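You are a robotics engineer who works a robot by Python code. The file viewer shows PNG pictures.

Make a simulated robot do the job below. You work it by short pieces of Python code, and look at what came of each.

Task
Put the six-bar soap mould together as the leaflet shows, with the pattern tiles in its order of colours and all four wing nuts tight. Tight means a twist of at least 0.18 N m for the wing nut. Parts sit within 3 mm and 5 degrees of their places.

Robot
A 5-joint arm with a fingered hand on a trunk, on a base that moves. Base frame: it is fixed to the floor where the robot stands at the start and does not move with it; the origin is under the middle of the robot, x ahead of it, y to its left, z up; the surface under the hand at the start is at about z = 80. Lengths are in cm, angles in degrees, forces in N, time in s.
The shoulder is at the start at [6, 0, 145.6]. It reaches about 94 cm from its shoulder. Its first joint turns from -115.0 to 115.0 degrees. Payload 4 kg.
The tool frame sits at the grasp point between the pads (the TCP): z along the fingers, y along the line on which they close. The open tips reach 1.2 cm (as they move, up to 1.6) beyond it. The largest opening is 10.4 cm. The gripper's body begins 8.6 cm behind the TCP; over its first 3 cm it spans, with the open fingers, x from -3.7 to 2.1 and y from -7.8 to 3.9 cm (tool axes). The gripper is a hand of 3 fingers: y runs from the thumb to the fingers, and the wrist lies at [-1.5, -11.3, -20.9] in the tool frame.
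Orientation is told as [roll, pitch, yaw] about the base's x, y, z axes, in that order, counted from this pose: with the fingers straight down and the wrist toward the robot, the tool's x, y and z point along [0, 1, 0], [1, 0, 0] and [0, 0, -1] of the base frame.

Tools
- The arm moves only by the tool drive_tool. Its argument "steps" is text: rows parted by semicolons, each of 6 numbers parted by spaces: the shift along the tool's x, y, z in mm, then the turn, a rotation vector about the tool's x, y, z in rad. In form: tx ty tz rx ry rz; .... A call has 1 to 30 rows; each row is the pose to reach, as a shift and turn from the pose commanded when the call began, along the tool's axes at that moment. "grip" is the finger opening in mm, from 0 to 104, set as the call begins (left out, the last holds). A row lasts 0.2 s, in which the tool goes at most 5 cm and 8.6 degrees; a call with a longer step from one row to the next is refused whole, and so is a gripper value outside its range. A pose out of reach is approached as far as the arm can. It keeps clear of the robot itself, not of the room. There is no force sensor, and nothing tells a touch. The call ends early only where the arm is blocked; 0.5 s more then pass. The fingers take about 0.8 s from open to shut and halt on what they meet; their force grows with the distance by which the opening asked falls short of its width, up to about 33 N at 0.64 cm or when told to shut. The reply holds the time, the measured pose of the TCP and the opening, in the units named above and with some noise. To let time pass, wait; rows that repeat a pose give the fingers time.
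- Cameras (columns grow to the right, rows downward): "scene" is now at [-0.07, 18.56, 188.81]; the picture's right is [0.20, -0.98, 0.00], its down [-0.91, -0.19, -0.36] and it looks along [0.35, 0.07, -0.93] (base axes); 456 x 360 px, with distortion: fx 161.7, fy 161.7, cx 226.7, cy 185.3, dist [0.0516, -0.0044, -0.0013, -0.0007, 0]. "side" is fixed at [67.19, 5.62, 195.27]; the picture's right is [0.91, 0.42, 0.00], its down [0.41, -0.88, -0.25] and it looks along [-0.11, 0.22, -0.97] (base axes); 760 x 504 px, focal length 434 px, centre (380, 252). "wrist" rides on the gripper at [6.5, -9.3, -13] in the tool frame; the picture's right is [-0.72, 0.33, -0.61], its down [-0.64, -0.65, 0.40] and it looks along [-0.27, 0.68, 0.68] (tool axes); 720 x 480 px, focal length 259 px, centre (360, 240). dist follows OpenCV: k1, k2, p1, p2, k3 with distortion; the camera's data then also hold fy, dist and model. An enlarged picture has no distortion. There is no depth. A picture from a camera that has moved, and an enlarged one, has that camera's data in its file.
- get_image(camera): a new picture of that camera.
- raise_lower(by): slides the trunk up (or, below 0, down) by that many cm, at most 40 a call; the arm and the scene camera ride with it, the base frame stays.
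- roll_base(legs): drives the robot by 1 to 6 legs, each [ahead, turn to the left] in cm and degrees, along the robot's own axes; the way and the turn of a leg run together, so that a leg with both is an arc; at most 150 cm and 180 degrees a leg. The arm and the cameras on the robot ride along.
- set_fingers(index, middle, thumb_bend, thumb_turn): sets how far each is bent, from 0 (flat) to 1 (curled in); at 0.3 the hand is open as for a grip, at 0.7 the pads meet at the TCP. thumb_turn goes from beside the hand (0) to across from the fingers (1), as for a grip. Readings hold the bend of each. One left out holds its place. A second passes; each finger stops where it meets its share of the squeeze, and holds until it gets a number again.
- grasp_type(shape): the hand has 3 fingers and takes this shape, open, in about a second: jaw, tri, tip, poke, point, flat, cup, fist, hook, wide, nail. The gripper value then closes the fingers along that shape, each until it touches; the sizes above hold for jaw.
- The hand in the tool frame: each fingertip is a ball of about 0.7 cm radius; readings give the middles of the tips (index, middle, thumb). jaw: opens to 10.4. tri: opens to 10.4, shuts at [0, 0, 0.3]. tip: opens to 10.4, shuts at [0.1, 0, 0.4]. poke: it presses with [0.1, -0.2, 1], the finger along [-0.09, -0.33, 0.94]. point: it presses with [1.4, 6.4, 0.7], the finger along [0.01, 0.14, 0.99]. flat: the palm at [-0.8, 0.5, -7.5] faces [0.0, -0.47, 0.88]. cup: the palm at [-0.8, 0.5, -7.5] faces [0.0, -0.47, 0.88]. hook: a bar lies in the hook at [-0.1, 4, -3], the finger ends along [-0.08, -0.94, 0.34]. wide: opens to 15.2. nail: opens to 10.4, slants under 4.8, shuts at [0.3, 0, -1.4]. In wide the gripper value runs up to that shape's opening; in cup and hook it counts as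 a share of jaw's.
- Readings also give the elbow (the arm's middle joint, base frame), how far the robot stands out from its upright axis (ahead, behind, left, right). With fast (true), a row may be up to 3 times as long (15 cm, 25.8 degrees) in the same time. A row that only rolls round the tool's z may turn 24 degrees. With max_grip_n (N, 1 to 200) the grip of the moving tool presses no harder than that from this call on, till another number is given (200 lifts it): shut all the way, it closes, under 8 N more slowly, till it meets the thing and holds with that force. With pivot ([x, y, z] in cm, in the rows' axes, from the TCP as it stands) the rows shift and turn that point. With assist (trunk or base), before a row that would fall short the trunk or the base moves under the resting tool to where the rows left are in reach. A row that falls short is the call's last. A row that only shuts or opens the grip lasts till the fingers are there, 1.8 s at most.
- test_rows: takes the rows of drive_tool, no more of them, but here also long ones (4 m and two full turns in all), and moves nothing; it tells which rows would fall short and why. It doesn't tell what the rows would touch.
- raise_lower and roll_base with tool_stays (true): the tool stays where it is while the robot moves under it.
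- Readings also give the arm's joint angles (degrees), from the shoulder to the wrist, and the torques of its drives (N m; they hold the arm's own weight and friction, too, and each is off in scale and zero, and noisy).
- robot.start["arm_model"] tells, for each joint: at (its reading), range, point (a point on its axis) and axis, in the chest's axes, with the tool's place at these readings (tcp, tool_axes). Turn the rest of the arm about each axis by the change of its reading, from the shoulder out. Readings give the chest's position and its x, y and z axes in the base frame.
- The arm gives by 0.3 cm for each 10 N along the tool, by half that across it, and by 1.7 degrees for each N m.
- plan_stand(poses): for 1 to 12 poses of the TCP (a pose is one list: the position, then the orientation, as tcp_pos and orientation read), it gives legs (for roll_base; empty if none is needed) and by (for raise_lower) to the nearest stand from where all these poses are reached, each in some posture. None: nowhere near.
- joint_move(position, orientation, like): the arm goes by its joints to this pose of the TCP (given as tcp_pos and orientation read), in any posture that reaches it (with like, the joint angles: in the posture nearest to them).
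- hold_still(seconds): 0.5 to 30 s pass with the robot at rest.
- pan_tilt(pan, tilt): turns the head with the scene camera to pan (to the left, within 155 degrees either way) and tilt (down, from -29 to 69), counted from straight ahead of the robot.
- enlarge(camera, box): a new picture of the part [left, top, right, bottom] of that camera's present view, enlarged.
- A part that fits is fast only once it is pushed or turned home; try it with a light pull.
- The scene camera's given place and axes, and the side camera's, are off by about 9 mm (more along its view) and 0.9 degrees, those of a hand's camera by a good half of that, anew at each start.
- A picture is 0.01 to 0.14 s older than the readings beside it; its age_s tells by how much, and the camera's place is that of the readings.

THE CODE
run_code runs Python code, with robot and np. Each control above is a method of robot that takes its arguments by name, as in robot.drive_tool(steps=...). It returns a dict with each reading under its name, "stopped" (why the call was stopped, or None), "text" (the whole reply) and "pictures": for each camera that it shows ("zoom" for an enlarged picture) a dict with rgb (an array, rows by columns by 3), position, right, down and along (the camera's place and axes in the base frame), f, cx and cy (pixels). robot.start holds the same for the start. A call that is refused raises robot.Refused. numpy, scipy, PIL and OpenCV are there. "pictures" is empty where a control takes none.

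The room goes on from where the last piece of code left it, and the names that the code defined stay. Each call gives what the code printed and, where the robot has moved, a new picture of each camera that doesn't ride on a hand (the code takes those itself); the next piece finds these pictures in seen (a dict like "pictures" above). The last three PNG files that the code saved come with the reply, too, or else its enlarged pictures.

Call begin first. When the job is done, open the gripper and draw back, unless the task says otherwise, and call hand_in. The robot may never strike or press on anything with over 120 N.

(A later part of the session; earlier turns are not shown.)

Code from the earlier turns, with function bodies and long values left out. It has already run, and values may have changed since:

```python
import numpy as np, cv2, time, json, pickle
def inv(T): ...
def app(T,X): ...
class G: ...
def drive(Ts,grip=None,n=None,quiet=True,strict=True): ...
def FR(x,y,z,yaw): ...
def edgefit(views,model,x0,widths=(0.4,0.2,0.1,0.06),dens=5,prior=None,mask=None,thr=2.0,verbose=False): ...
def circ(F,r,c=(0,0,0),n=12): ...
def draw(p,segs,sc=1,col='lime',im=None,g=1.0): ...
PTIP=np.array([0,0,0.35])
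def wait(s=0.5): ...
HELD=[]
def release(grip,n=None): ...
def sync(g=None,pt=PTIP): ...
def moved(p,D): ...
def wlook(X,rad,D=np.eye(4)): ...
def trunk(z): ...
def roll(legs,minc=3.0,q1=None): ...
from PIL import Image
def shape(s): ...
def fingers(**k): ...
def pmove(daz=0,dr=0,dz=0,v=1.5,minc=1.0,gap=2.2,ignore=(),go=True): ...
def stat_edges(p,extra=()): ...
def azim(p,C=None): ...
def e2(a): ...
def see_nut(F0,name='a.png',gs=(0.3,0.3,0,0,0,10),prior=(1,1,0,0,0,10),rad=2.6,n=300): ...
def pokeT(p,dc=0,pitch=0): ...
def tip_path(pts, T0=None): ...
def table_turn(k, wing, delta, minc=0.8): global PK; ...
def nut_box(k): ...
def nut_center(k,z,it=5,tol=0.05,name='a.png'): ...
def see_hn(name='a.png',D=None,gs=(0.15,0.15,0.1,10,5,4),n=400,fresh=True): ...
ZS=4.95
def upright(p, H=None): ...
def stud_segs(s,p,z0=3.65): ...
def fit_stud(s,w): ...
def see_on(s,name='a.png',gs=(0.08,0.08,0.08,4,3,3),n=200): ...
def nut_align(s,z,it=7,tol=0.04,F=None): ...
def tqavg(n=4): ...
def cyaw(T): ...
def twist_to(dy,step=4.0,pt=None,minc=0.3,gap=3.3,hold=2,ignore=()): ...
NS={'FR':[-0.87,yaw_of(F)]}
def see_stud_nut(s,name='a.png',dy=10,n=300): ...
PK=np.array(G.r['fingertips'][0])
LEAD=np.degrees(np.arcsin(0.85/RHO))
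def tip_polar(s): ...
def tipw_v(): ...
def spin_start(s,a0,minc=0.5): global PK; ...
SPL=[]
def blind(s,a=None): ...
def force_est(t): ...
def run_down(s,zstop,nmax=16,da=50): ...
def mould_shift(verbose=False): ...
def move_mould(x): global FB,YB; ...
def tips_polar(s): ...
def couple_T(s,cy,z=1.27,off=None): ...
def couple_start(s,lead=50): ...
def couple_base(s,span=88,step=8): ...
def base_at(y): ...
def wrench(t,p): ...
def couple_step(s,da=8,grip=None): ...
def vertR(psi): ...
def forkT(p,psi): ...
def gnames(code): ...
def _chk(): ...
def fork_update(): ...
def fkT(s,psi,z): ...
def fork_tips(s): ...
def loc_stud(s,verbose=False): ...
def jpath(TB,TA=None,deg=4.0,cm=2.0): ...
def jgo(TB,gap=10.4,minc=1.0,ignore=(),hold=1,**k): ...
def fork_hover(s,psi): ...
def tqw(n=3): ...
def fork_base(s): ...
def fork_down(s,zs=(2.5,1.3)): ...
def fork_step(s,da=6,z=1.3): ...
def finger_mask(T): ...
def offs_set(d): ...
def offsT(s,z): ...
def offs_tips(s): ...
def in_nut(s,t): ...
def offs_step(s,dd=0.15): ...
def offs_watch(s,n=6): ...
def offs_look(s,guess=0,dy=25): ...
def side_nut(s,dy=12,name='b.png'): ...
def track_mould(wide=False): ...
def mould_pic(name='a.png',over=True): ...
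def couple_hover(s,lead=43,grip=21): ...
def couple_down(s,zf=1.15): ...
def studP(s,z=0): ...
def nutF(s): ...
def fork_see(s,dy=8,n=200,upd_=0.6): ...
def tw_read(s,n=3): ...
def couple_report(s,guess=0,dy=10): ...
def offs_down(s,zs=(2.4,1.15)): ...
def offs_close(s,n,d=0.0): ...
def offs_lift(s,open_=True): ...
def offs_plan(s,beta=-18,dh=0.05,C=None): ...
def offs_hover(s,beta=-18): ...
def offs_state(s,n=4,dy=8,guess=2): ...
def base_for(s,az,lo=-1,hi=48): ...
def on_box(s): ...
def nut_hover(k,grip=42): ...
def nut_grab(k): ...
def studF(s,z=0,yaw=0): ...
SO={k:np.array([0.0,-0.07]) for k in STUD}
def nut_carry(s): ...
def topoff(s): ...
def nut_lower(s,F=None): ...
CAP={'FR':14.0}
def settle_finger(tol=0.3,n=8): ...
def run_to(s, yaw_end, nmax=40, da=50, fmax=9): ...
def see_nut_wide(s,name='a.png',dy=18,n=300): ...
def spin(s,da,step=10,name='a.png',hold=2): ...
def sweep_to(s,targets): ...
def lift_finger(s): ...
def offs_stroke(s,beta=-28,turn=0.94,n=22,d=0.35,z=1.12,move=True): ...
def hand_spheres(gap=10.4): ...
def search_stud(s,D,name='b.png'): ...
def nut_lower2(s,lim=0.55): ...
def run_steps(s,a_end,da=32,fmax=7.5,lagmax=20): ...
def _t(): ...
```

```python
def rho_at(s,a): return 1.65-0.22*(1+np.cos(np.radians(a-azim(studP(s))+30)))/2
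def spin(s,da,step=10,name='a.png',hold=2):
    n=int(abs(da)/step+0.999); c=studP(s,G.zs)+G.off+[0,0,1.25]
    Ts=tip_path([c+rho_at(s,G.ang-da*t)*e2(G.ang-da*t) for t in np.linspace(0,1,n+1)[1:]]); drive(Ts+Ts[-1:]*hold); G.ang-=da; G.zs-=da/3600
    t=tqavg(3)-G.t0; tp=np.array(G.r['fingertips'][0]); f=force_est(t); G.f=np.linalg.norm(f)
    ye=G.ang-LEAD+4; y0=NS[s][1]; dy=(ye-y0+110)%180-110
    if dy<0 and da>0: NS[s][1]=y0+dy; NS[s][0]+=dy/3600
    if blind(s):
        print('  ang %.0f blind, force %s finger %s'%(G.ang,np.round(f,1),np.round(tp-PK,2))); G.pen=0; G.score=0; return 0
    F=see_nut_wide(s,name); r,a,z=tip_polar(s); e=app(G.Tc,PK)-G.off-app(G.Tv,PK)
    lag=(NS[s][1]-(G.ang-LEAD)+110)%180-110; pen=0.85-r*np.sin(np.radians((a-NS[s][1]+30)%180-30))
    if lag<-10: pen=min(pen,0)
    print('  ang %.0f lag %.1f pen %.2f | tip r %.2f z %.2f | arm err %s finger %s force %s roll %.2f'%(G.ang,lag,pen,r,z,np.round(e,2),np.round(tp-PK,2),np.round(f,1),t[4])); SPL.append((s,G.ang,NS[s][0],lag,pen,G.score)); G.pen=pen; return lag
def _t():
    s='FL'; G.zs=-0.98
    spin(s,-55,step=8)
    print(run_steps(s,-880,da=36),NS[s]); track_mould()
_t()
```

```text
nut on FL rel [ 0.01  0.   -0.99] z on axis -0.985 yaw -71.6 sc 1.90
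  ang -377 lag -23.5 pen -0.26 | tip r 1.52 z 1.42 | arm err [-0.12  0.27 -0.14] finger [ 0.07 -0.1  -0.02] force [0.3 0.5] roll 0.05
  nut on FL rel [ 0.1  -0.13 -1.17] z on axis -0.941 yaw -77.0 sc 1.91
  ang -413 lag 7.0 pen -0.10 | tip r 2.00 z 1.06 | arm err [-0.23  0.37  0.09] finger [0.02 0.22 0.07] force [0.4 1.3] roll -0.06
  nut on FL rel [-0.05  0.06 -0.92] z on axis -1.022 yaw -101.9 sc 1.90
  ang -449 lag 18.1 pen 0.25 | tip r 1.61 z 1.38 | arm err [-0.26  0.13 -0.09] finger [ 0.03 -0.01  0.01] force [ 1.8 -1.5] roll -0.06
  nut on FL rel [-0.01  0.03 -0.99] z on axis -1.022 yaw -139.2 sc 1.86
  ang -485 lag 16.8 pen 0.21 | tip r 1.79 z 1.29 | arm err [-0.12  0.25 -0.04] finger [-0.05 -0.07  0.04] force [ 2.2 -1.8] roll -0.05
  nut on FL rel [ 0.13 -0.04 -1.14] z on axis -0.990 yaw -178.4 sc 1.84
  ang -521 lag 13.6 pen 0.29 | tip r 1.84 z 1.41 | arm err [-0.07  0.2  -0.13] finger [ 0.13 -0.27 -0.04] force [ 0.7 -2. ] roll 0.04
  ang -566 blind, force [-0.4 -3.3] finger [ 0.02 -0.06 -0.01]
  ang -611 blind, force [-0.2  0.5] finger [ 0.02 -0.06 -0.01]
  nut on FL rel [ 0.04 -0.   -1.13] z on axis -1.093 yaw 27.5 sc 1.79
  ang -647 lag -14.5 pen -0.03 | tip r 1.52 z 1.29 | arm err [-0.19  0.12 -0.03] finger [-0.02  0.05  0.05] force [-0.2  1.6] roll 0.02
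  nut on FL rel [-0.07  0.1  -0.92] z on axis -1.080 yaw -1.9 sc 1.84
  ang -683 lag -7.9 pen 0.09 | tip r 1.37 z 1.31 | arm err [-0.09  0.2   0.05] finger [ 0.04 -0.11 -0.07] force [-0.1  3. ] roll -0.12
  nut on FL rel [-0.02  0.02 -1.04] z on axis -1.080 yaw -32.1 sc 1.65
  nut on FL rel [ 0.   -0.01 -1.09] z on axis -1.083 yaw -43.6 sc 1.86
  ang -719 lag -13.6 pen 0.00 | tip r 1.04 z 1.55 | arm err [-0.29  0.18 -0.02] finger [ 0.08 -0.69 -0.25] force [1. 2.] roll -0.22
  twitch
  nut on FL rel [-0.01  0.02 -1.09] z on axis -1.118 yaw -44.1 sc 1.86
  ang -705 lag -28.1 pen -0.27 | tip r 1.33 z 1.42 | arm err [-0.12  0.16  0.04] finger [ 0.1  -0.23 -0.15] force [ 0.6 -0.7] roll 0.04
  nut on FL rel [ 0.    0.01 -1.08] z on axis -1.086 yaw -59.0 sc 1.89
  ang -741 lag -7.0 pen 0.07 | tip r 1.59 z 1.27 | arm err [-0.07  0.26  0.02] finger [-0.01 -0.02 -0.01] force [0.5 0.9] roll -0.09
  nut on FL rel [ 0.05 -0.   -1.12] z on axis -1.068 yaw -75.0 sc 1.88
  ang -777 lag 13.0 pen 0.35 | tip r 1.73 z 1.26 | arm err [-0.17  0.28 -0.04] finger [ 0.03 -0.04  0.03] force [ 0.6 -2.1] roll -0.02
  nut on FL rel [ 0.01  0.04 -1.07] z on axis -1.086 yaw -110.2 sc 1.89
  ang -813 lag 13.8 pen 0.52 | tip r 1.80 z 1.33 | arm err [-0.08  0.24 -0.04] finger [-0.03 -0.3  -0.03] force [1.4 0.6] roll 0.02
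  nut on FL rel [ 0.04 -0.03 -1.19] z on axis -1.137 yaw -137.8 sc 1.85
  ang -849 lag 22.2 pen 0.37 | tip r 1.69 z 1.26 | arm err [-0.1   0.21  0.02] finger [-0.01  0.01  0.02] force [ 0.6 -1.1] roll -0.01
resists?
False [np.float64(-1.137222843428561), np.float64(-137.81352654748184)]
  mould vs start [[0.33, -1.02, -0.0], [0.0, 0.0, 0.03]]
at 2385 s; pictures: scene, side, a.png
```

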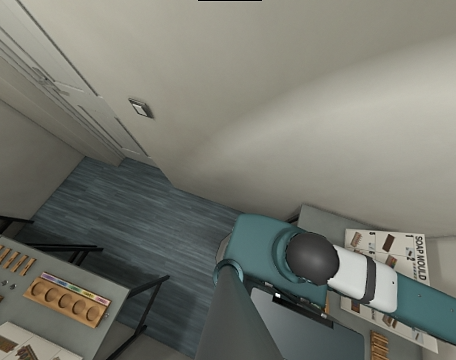

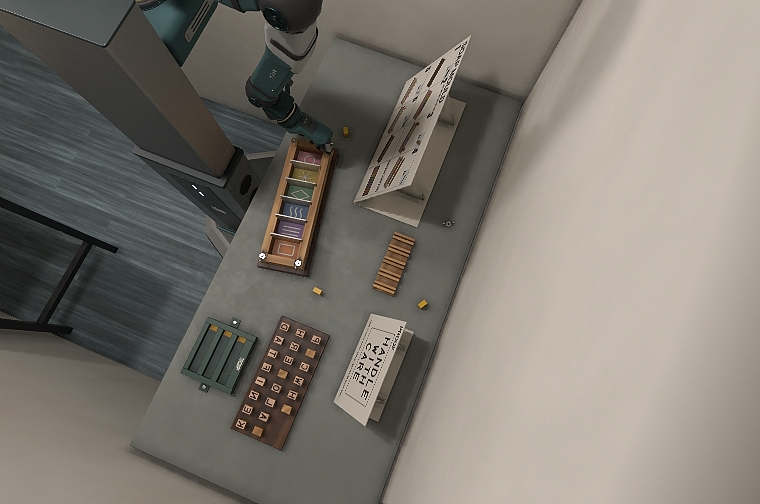

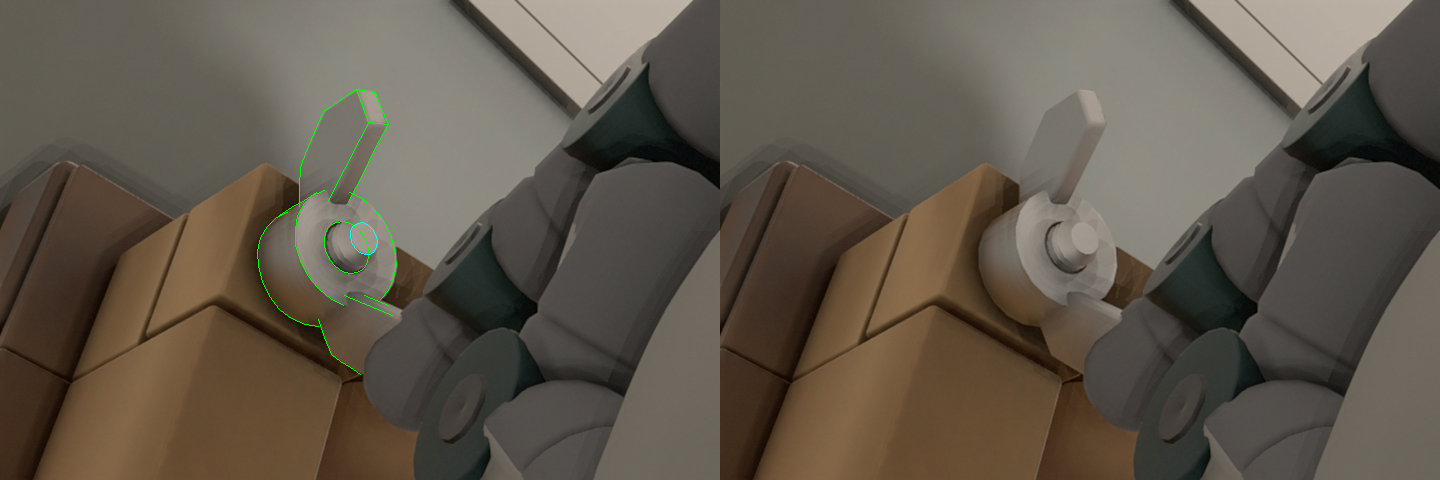

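```python
def _t():
    s='FL'
    spin(s,-50,step=8); track_mould(True)
    E=[]
    for k in range(2):
        loc_stud(s); E.append(app(G.Tc,PK)-G.off-app(G.Tv,PK))
    print(np.round(E,2)); see_nut_wide(s)
    sync(pt=PK); loc_stud(s); print(np.round(app(G.Tc,PK)-app(G.Tv,PK),2), np.round(G.off,2))
_t()
```

```text
nut on FL rel [-0.01  0.02 -1.11] z on axis -1.133 yaw -137.5 sc 1.92
  ang -799 lag -27.5 pen -0.57 | tip r 1.70 z 1.43 | arm err [-0.09  0.19 -0.17] finger [-0.03 -0.11  0.03] force [ 0.2 -1.7] roll 0.00
n 2129 med 0.027 inl 0.82
  mould vs start [[0.31, -0.72, -0.0], [0.0, 0.0, 0.1]]
[[ 0.01 -0.09 -0.16]
 [ 0.01 -0.09 -0.16]]
  nut on FL rel [ 0.01  0.01 -1.14] z on axis -1.129 yaw -137.5 sc 1.92
[ 0.1  -0.05 -0.17] [0.12 0.08 0.  ]
at 2387 s; pictures: scene, side, a.png
```

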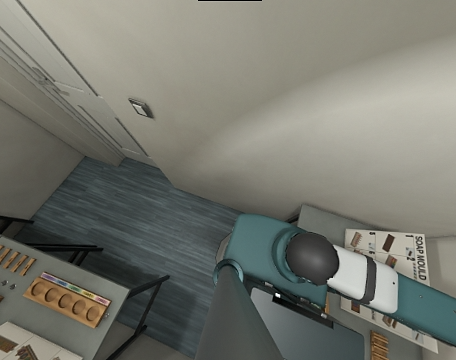

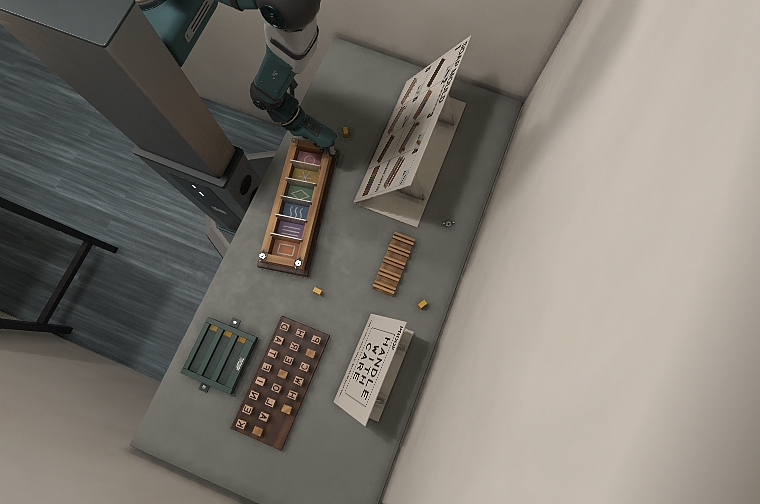

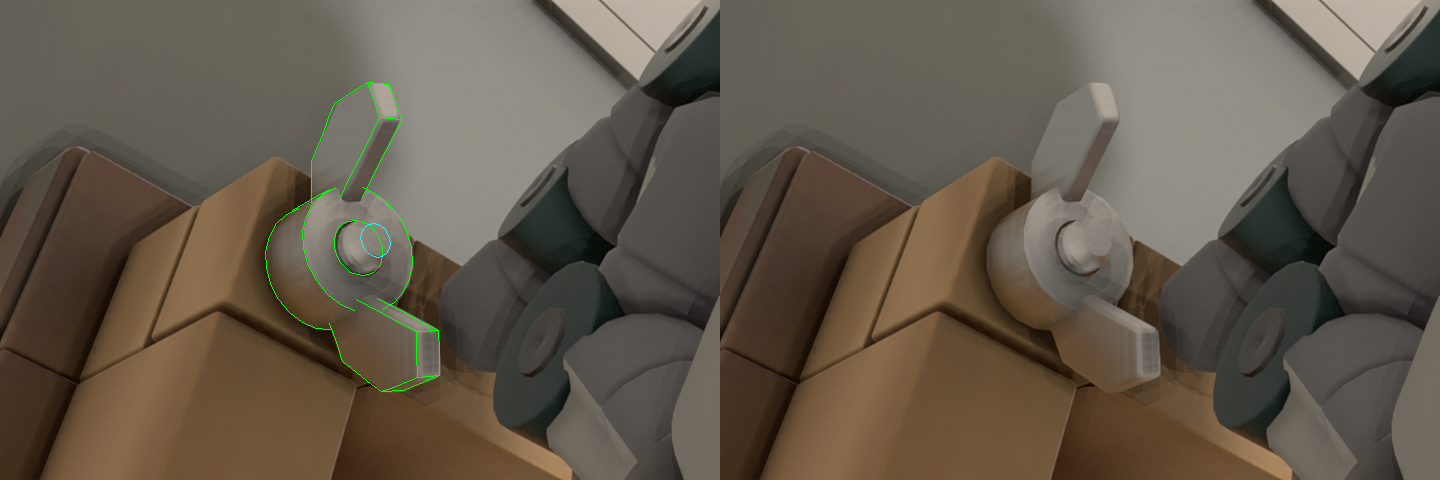

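```python
def _t():
    s='FL'; G.off=np.array([0.08,0.04,-0.05]); G.zs=-1.13
    print(run_steps(s,-1236,da=36),NS[s]); track_mould(True)
_t()
```

```text
nut on FL rel [ 0.03  0.01 -1.1 ] z on axis -1.085 yaw -142.4 sc 1.83
  ang -835 lag 3.7 pen 0.17 | tip r 1.49 z 1.33 | arm err [-0.05 -0.04 -0.14] finger [ 0.01 -0.03  0.02] force [ 2.1 -0.5] roll -0.11
  nut on FL rel [ 0.12 -0.15 -1.3 ] z on axis -1.091 yaw 179.6 sc 1.81
  ang -871 lag 1.6 pen -0.04 | tip r 1.82 z 1.19 | arm err [-0.12  0.11  0.15] finger [ 0.03 -0.31 -0.14] force [ 1.3 -2.6] roll 0.00
  ang -916 blind, force [-0.  -2.3] finger [ 0.03 -0.31 -0.14]
  ang -961 blind, force [-0.4 -2. ] finger [0.01 0.09 0.04]
  nut on FL rel [ 0.18 -0.11 -1.4 ] z on axis -1.164 yaw 36.6 sc 1.67
  nut on FL rel [ 0.17 -0.11 -1.4 ] z on axis -1.171 yaw 36.7 sc 1.64
  ang -1006 lag -6.3 pen -0.12 | tip r 1.79 z 1.05 | arm err [ 0.07 -0.07  0.09] finger [0.08 0.28 0.11] force [-1.6  0.1] roll -0.04
  nut on FL rel [ 0.01  0.02 -1.18] z on axis -1.189 yaw 9.3 sc 1.76
  ang -1042 lag 2.3 pen 0.14 | tip r 1.59 z 1.20 | arm err [ 0.02 -0.05 -0.02] finger [-0.04  0.13  0.07] force [-0.9  1.9] roll -0.15
  nut on FL rel [-0.    0.02 -1.18] z on axis -1.199 yaw -23.4 sc 1.88
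  ang -1078 lag 5.6 pen 0.21 | tip r 1.73 z 1.13 | arm err [ 0.02 -0.03  0.03] finger [-0.15  0.29  0.1 ] force [0.7 3.3] roll -0.09
  nut on FL rel [ 0.01  0.01 -1.18] z on axis -1.180 yaw -55.7 sc 1.88
  ang -1114 lag 9.3 pen 0.16 | tip r 1.50 z 1.20 | arm err [ 0.02 -0.04 -0.05] finger [0.03 0.16 0.07] force [1.4 2.5] roll -0.12
  nut on FL rel [ 0.08 -0.01 -1.26] z on axis -1.164 yaw -90.2 sc 1.89
  ang -1150 lag 10.9 pen 0.10 | tip r 1.47 z 1.16 | arm err [-0.09 -0.07 -0.03] finger [0.03 0.16 0.07] force [2.1 0.5] roll -0.11
  nut on FL rel [ 0.09 -0.1  -1.33] z on axis -1.171 yaw -119.7 sc 1.87
  ang -1186 lag 17.3 pen 0.12 | tip r 1.53 z 1.05 | arm err [-0.23  0.1   0.07] finger [0.03 0.16 0.07] force [ 2.6 -0.2] roll -0.06
  nut on FL rel [ 0.16 -0.16 -1.43] z on axis -1.174 yaw -160.5 sc 1.78
  ang -1222 lag 12.5 pen 0.10 | tip r 1.39 z 1.06 | arm err [-0.24  0.16  0.05] finger [0.03 0.16 0.07] force [ 2.6 -3.3] roll 0.10
  nut on FL rel [ 0.02  0.04 -1.19] z on axis -1.193 yaw 175.1 sc 1.86
  ang -1236 lag 2.1 pen 0.13 | tip r 1.45 z 1.19 | arm err [-0.1  -0.03  0.02] finger [ 0.01  0.05 -0.01] force [ 1.9 -4.4] roll 0.00
True [np.float64(-1.1929315867311199), np.float64(175.0960236098517)]
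n 2176 med 0.0161 inl 0.82
  mould vs start [[0.32, -0.72, -0.0], [0.0, 0.0, 0.08]]
at 2404 s; pictures: scene, side, a.png
```

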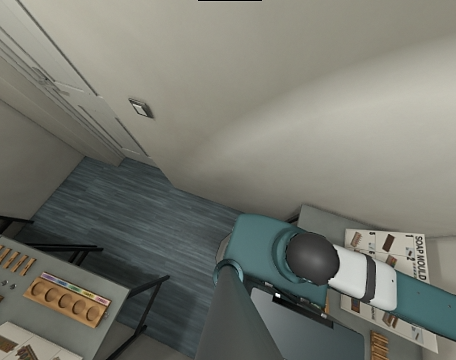

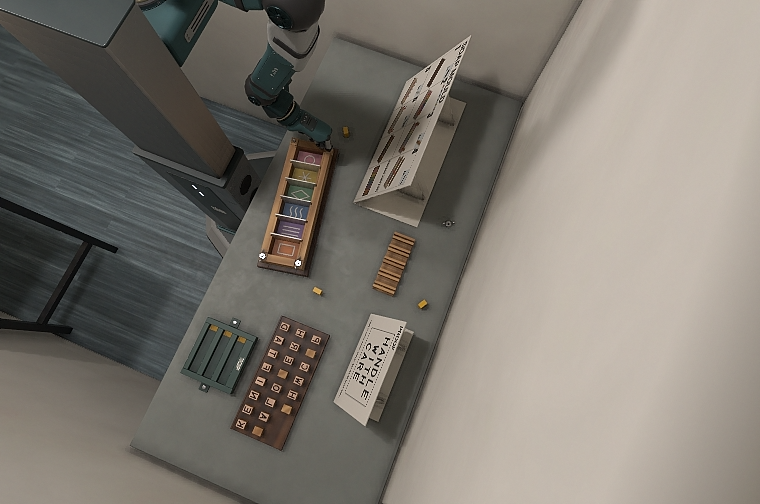

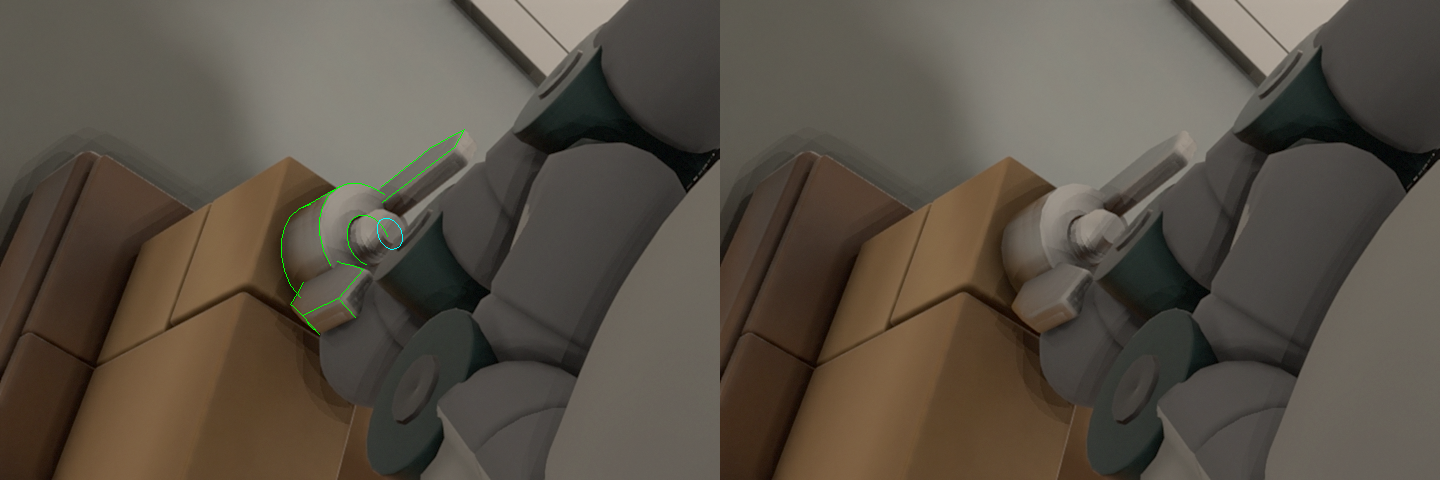

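```python
def _t():
    s='FL'
    for a in (-1275,-1315,-1350,-1378,-1398,-1412,-1424):
        lag=spin(s,G.ang-a)
        if G.f>5.5 or (lag>15 and G.score>1.7): print('stop'); break
    track_mould(); print(NS[s],G.ang)
_t()
```

```text
ang -1275 blind, force [-0.3 -3.1] finger [ 0.01  0.05 -0.01]
  ang -1315 blind, force [-1.4  0.3] finger [-0.08  0.07  0.11]
  ang -1350 blind, force [-1.6 -0.8] finger [-0.01  0.24  0.06]
  nut on FL rel [ 0.1  -0.07 -1.37] z on axis -1.228 yaw 31.5 sc 1.82
  ang -1378 lag 0.5 pen 0.05 | tip r 1.59 z 1.17 | arm err [ 0.11 -0.05 -0.01] finger [-0.03  0.14  0.03] force [-1.2  1.5] roll -0.06
  nut on FL rel [ 0.09 -0.09 -1.35] z on axis -1.201 yaw 15.9 sc 1.72
  ang -1398 lag 4.9 pen 0.18 | tip r 1.57 z 1.10 | arm err [ 0.07 -0.05  0.03] finger [-0.03  0.14  0.03] force [-1.   2.6] roll -0.10
  nut on FL rel [ 0.04  0.02 -1.25] z on axis -1.242 yaw 4.4 sc 1.76
  ang -1412 lag 7.4 pen 0.17 | tip r 1.49 z 1.21 | arm err [ 0.16 -0.11 -0.05] finger [-0.04  0.12  0.03] force [-1.   4.8] roll -0.24
  nut on FL rel [-0.06  0.12 -1.24] z on axis -1.409 yaw -23.6 sc 1.42
  nut on FL rel [-0.1   0.14 -1.18] z on axis -1.396 yaw 25.5 sc 1.32
  ang -1424 lag 40.5 pen 1.26 | tip r 1.64 z 1.13 | arm err [-0.09  0.05  0.18] finger [-0.04  0.12  0.03] force [-0.8  4.7] roll -0.20
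  mould vs start [[0.32, -0.72, -0.0], [0.0, 0.0, 0.08]]
[np.float64(-1.3963748995868768), np.float64(25.488087959310995)] -1424.0
at 2413 s; pictures: scene, side, a.png
```

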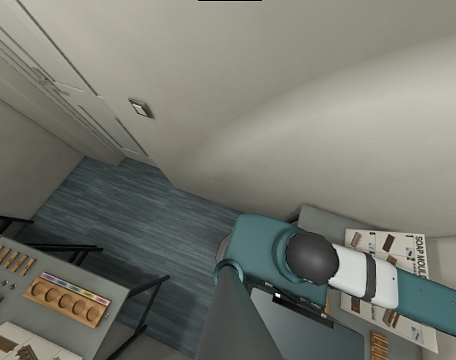

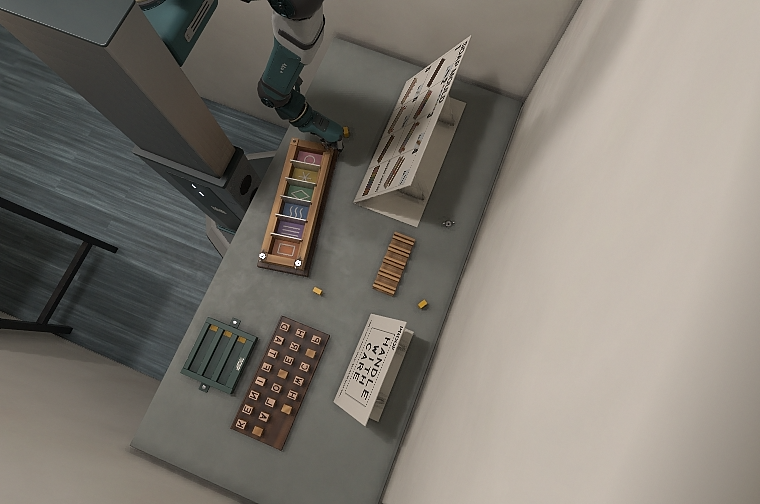

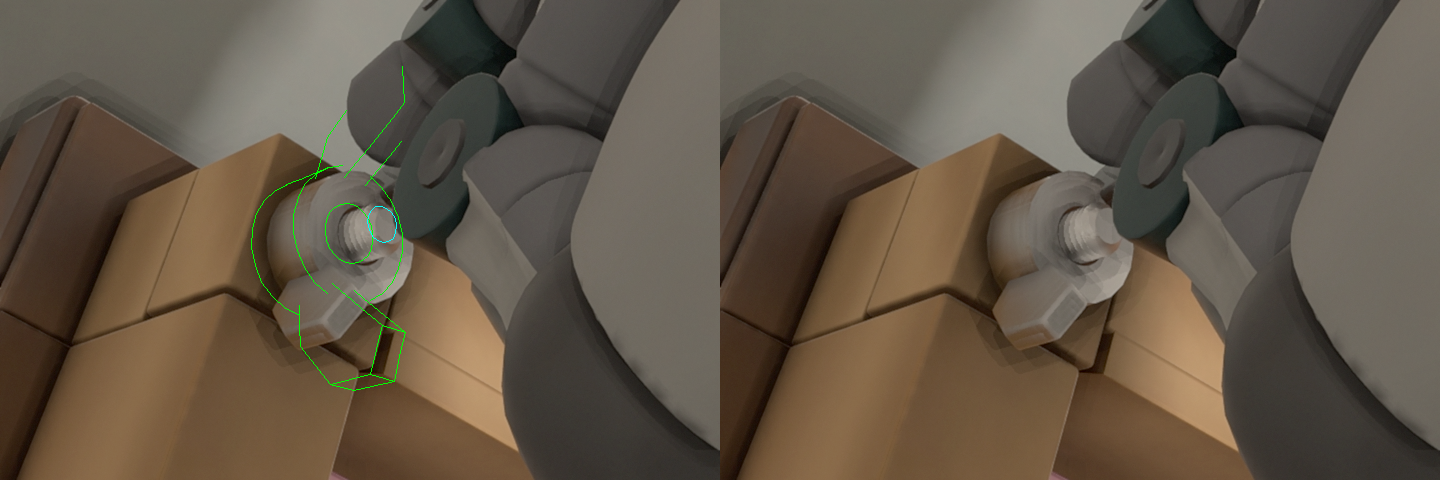

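```python
def _t():
    s='FL'; NS[s]=[-1.27,-5]
    lift_finger(s); track_mould(True); NS[s]=[-1.3,-5]; see_stud_nut(s,dy=20,n=600)
    D=loc_stud(s,True); ims=[search_stud('FL',D),search_stud('NL',D)]
    Image.fromarray(np.hstack(ims)).save('b.png'); see_stud_nut(s,dy=10,n=400)
    ims=[]
    for w in G.vs:
        w2=moved(w,G.D); ims.append(np.array(draw(w2,stat_edges(w2),g=0.7)))
    Image.fromarray(np.hstack(ims)).save('c.png')
_t()
```

```text
nut on FL rel [ 0.04  0.03 -1.25] z on axis -1.246 yaw -6.5 sc 1.75
  ang -1410 lag -5.5 pen -0.05 | tip r 1.53 z 1.32 | arm err [-0.01 -0.05 -0.13] finger [-0.04  0.04  0.  ] force [ 0.4 -0.3] roll 0.00
n 2190 med 0.0164 inl 0.81
  mould vs start [[0.32, -0.72, -0.0], [0.0, 0.0, 0.06]]
  nut on FL rel [ 0.1  -0.07 -1.4 ] z on axis -1.185 yaw -6.3 sc 1.82
n 510 med 0.0149 inl 0.91
FL stud offset [-0.32 -0.11] 119.59835456020019
NL stud offset [-0.01 -0.02] 140.0
  nut on FL rel [-0.08  0.16 -1.05] z on axis -1.354 yaw -9.1 sc 1.23
at 2416 s; pictures: scene, side, b.png, a.png, c.png
```

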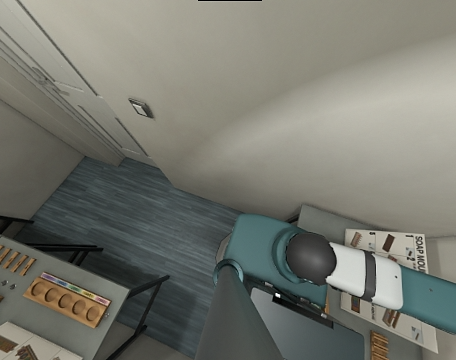

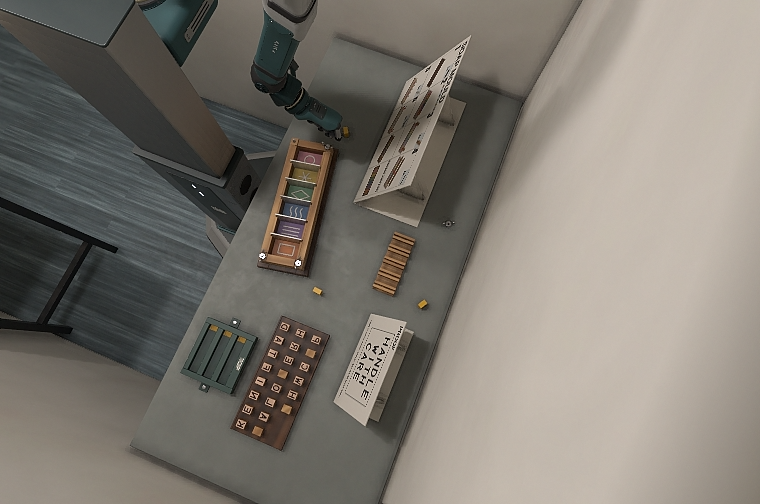

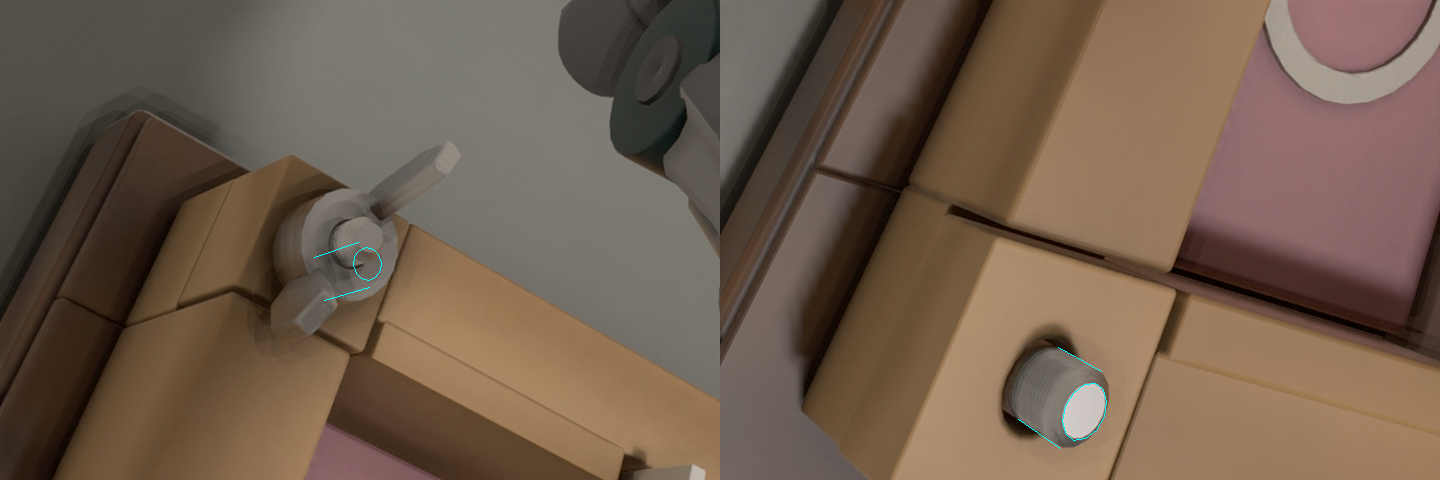

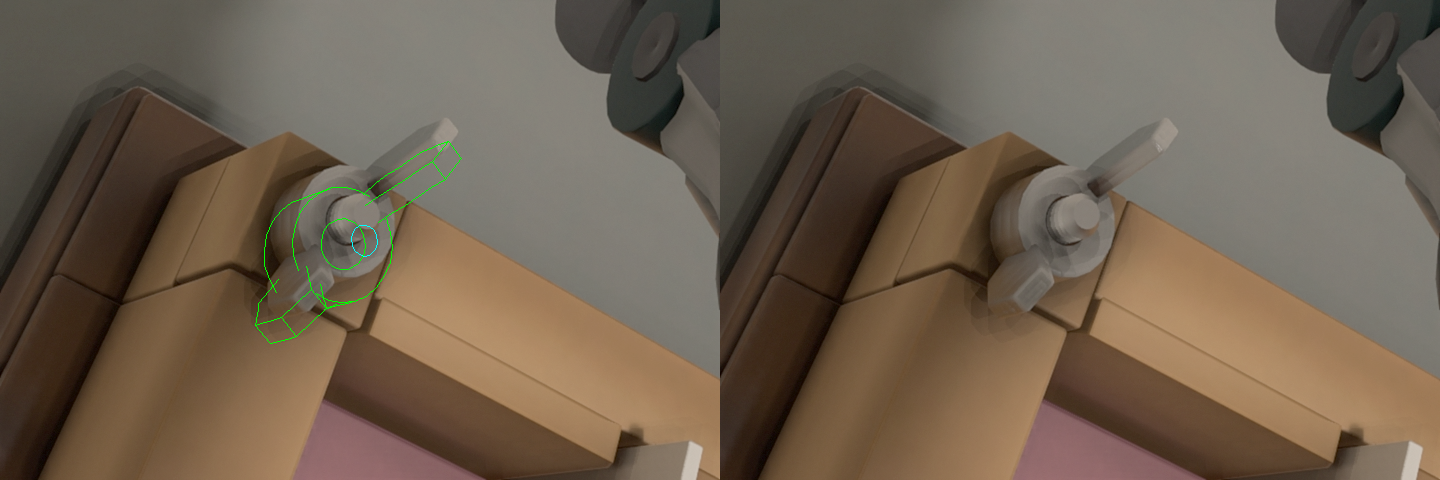

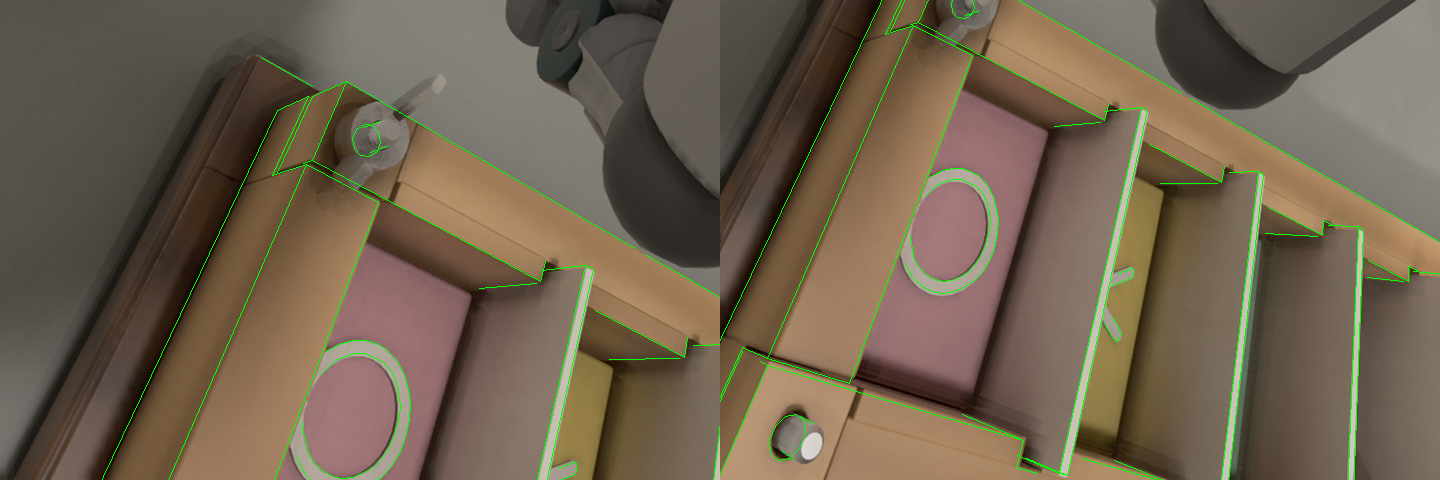

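```python
def _t():
    s='FL'; SO[s]=np.array([0.02,-0.02]); D=loc_stud(s)
    w=wlook(studP(s,-0.2),1.6,D); F=studF(s); S=[(app(inv(F),a),app(inv(F),b)) for a,b in circ(F,0.21,(0,0,ZS))]
    x=edgefit([w],lambda x,p:[(app(F@FR(x[0],x[1],0,0),a),app(F@FR(x[0],x[1],0,0),b)) for a,b in S],np.zeros(2),widths=(0.06,0.03),dens=30,prior=(0.3,0.3),thr=1.0)
    SO[s]=SO[s]+x; print(SO[s]); NS[s]=[-1.3,-6.3]; see_stud_nut(s,dy=8,n=400)
_t()
```

```text
[0.02 0.01]
  nut on FL rel [ 0.02 -0.03 -1.39] z on axis -1.329 yaw -6.3 sc 1.82
at 2416 s; pictures: a.png
```

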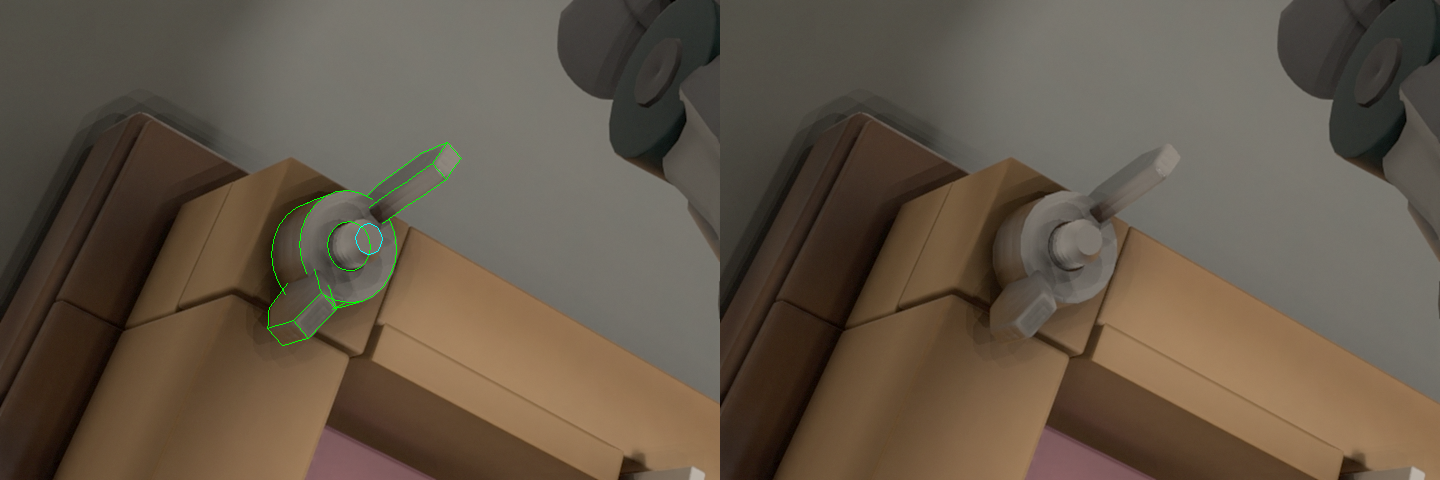

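```python
def _t():
    s='FL'; NS[s]=[-1.32,-6.3]
    p=app(G.Tc,PTIP); pmove(dz=studP(s,7)[2]-p[2],minc=0.3,gap=0.5)
    shape('jaw'); fingers(index=0.95); wait(1.5)
    d=base_for(s,24); print(d); roll([[d,0]]); trunk(140)
    offs_stroke(s,move=False)
_t()
```

```text
pmove {}
-11.123514261010152
legs [[-11.1, 0.0]] margins {'right': 36.5, 'left': 10.4, 'table': 3.1, 't2': 30.1, 'leg': 10.6} q1 90 arm {'studNL': 7.4, 'studFL': 7.1, 'endL': 7.7, 'barN': 7.9, 'din3': 6.4, 'din4': 6.2}
base [-1.29 31.35 94.  ]
[[0.59, -1.27, -4.9], [-1.09, 2.04, 0.38], [0.79, -1.6, 0.41]]
az 24.2 cy 55.7 pitch 14 lean -14.3 err 0.02
jgo {}
  nut on FL rel [-0.   -0.02 -1.34] z on axis -1.333 yaw -6.1 sc 1.82
az 24.2 cy 55.9 pitch 14 lean -14.4 err 0.01
{'studFL': 0.5, 'endL': 0.0, 'barF': -0.0}
jgo {'studFL': 1.0, 'endL': 2.2, 'barF': 2.2}
   tips in nut [[-1.76, -1.13, 3.36], [1.72, 0.99, 3.02]]
   tips in nut [[-1.81, -0.98, 2.67], [1.67, 1.14, 2.32]] [-0.07  0.08  0.2 ]
   tips in nut [[-1.67, -1.08, 2.47], [1.81, 1.03, 2.12]] [ 0.06 -0.04 -0.  ]
   tips in nut [[-1.63, -0.99, 1.26], [1.85, 1.13, 0.92]] [0.1  0.05 0.07]
   tips in nut [[-1.68, -1.01, 1.16], [1.81, 1.1, 0.79]] [ 0.06  0.04 -0.04]
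   t 2437.9 mid [-1.15, 1.36, 0.76] thumb [0.95, -0.49, 0.11] twist 0.22 force [ 0.4  5.  -1.3] roll 0.34
   t 2438.5 mid [-1.15, 1.36, 0.76] thumb [0.95, -0.49, 0.11] twist 0.17 force [ 1.3  4.6 -2.5] roll 0.26
   t 2439.0 mid [-1.15, 1.36, 0.76] thumb [0.95, -0.49, 0.11] twist 0.23 force [ 0.8  4.7 -2.2] roll 0.33
  nut on FL rel [-0.01 -0.03 -1.32] z on axis -1.323 yaw -25.5 sc 2.00
  twist 0.231 force [ 1.   4.4 -1.7] | nut -25.5 (2.0) | tips [[-1.35, -0.56, 1.19], [1.16, 0.72, 0.66]] | mid [-1.15, 1.36, 0.76] thumb [0.95, -0.49, 0.11] jit [0. 0.]
  mould vs start [[0.32, -0.72, -0.0], [0.0, 0.0, 0.06]]
  nut on FL rel [ 0.07 -0.04 -1.47] z on axis -1.343 yaw -31.5 sc 1.78
== stroke -6.1 -> -31.5 twist 0.231
at 2445 s; pictures: scene, side, a.png
```

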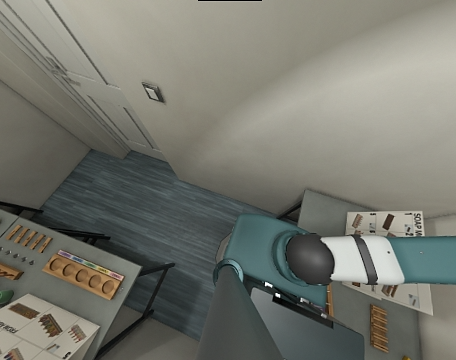

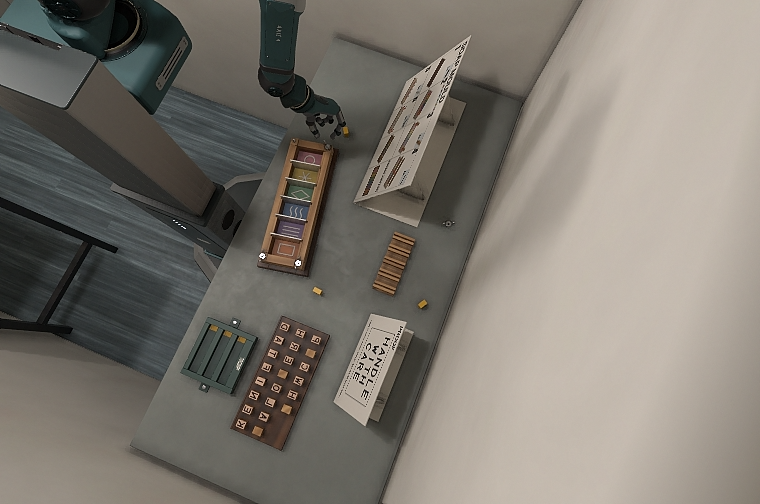

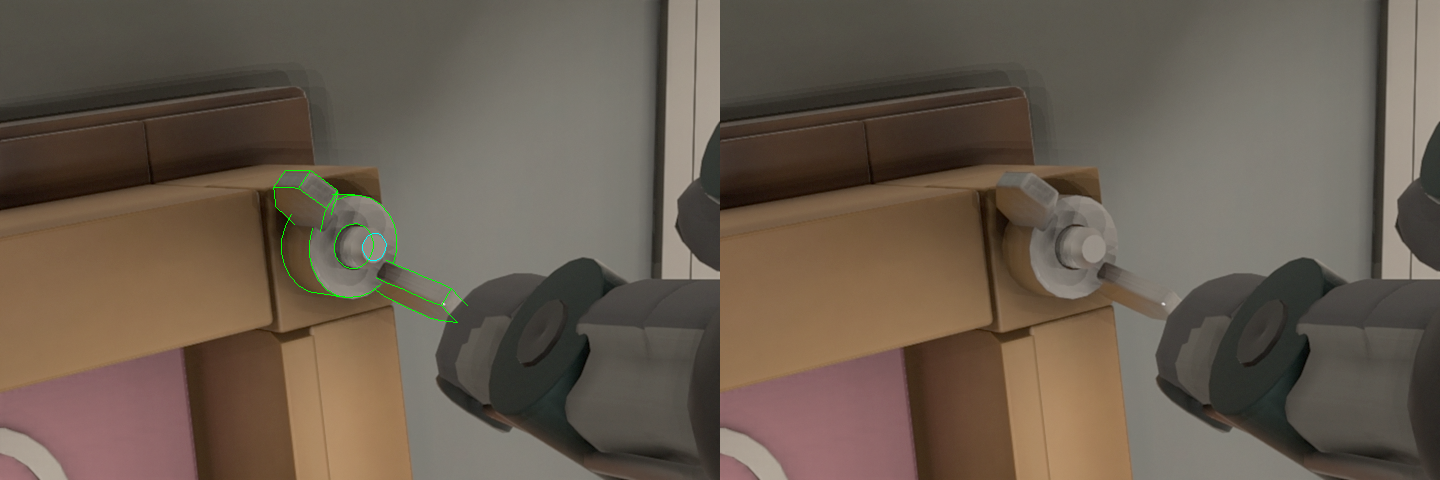

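```python
def _t():
    s='FL'
    offs_stroke(s,move=False)
    if G.score>1.7 and NS[s][1]>-52: offs_stroke(s,move=False)
_t()
```

```text
[[0.54, -1.22, -4.91], [-1.08, 2.03, 0.4], [0.85, -1.56, 0.3]]
az 24.2 cy 30.5 pitch 3 lean -5.3 err 0.00
jgo {}
  nut on FL rel [-0.04  0.04 -1.26] z on axis -1.349 yaw -32.1 sc 1.82
az 24.3 cy 29.9 pitch 3 lean -4.9 err 0.01
{'studFL': 0.6, 'endL': 0.3, 'barF': 0.3}
jgo {'studFL': 1.4, 'endL': 2.6, 'barF': 2.6}
   tips in nut [[-1.74, -1.01, 3.51], [1.67, 1.23, 3.37]]
   tips in nut [[-1.69, -1.13, 2.44], [1.71, 1.11, 2.3]] [-0.03 -0.03  0.02]
   tips in nut [[-1.63, -1.23, 1.19], [1.78, 1.0, 1.05]] [-0.03 -0.15  0.05]
   tips in nut [[-1.58, -1.14, 1.19], [1.83, 1.1, 1.05]] [ 0.06 -0.1   0.05]
   tips in nut [[-1.63, -1.07, 1.08], [1.77, 1.17, 0.94]] [ 0.06 -0.01 -0.06]
   t 2457.5 mid [-1.27, 1.41, 0.72] thumb [0.96, -0.73, 0.27] twist 0.17 force [0.  5.  0.3] roll 0.32
   t 2458.0 mid [-1.27, 1.41, 0.72] thumb [0.96, -0.73, 0.27] twist 0.24 force [-0.3  5.5 -0.8] roll 0.39
   t 2458.5 mid [-1.27, 1.41, 0.72] thumb [0.96, -0.73, 0.27] twist 0.38 force [ 0.5  3.7 -0.5] roll 0.44
  nut on FL rel [ 0.04  0.04 -1.19] z on axis -1.161 yaw -45.9 sc 1.30
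  twist 0.326 force [ 0.5  4.6 -1.5] | nut -45.9 (1.3) | tips [[-1.26, -0.64, 1.19], [1.35, 0.75, 0.73]] | mid [-1.27, 1.41, 0.72] thumb [0.88, -0.61, 0.19] jit [0.   0.12]
  mould vs start [[0.32, -0.72, -0.0], [0.0, 0.0, 0.06]]
  nut on FL rel [ 0.03 -0.04 -1.41] z on axis -1.340 yaw -41.9 sc 1.81
== stroke -32.1 -> -41.9 twist 0.326
[[0.57, -1.14, -4.86], [-1.13, 1.98, 0.32], [0.73, -1.49, 0.34]]
az 24.3 cy 20.1 pitch -4 lean 1.3 err 0.00
jgo {}
  nut on FL rel [ 0.01  0.03 -1.35] z on axis -1.350 yaw -41.2 sc 1.88
az 24.3 cy 20.8 pitch -4 lean 0.8 err 0.02
{'studFL': 0.7, 'endL': 0.3, 'barF': 0.5}
jgo {'studFL': 1.6, 'endL': 2.6, 'barF': 2.7}
   tips in nut [[-1.76, -1.08, 3.42], [1.51, 1.09, 3.63]]
   tips in nut [[-1.6, -0.96, 2.24], [1.68, 1.21, 2.46]] [ 0.07  0.06 -0.02]
   tips in nut [[-1.49, -0.95, 0.95], [1.79, 1.21, 1.17]] [ 0.15 -0.02 -0.03]
   tips in nut [[-1.96, -0.7, 0.92], [1.5, 0.96, 1.18]] [-0.23 -0.03 -0.02]
   tips in nut [[-2.3, -1.76, 1.01], [1.61, 1.2, 1.35]] [0.01 0.09 0.15]
   tips in nut [[-2.17, -1.84, 0.99], [1.74, 1.12, 1.32]] [ 0.06 -0.05  0.12]
Traceback (most recent call last):
  File "code348", line 5, in <module>
    _t()
    ~~^^
  File "code348", line 4, in _t
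    if G.score>1.7 and NS[s][1]>-52: offs_stroke(s,move=False)
                                     ~~~~~~~~~~~^^^^^^^^^^^^^^
  File "code321", line 11, in offs_stroke
    if np.abs(tn[:,1]).min()<0.85 or np.abs(tn[:,0]).max()>2.05: raise Stop('tips badly placed')
                                                                 ^^^^^^^^^^^^^^^^^^^^^^^^^^^^^^^
Stop: tips badly placed
at 2477 s; pictures: scene, side, a.png
```

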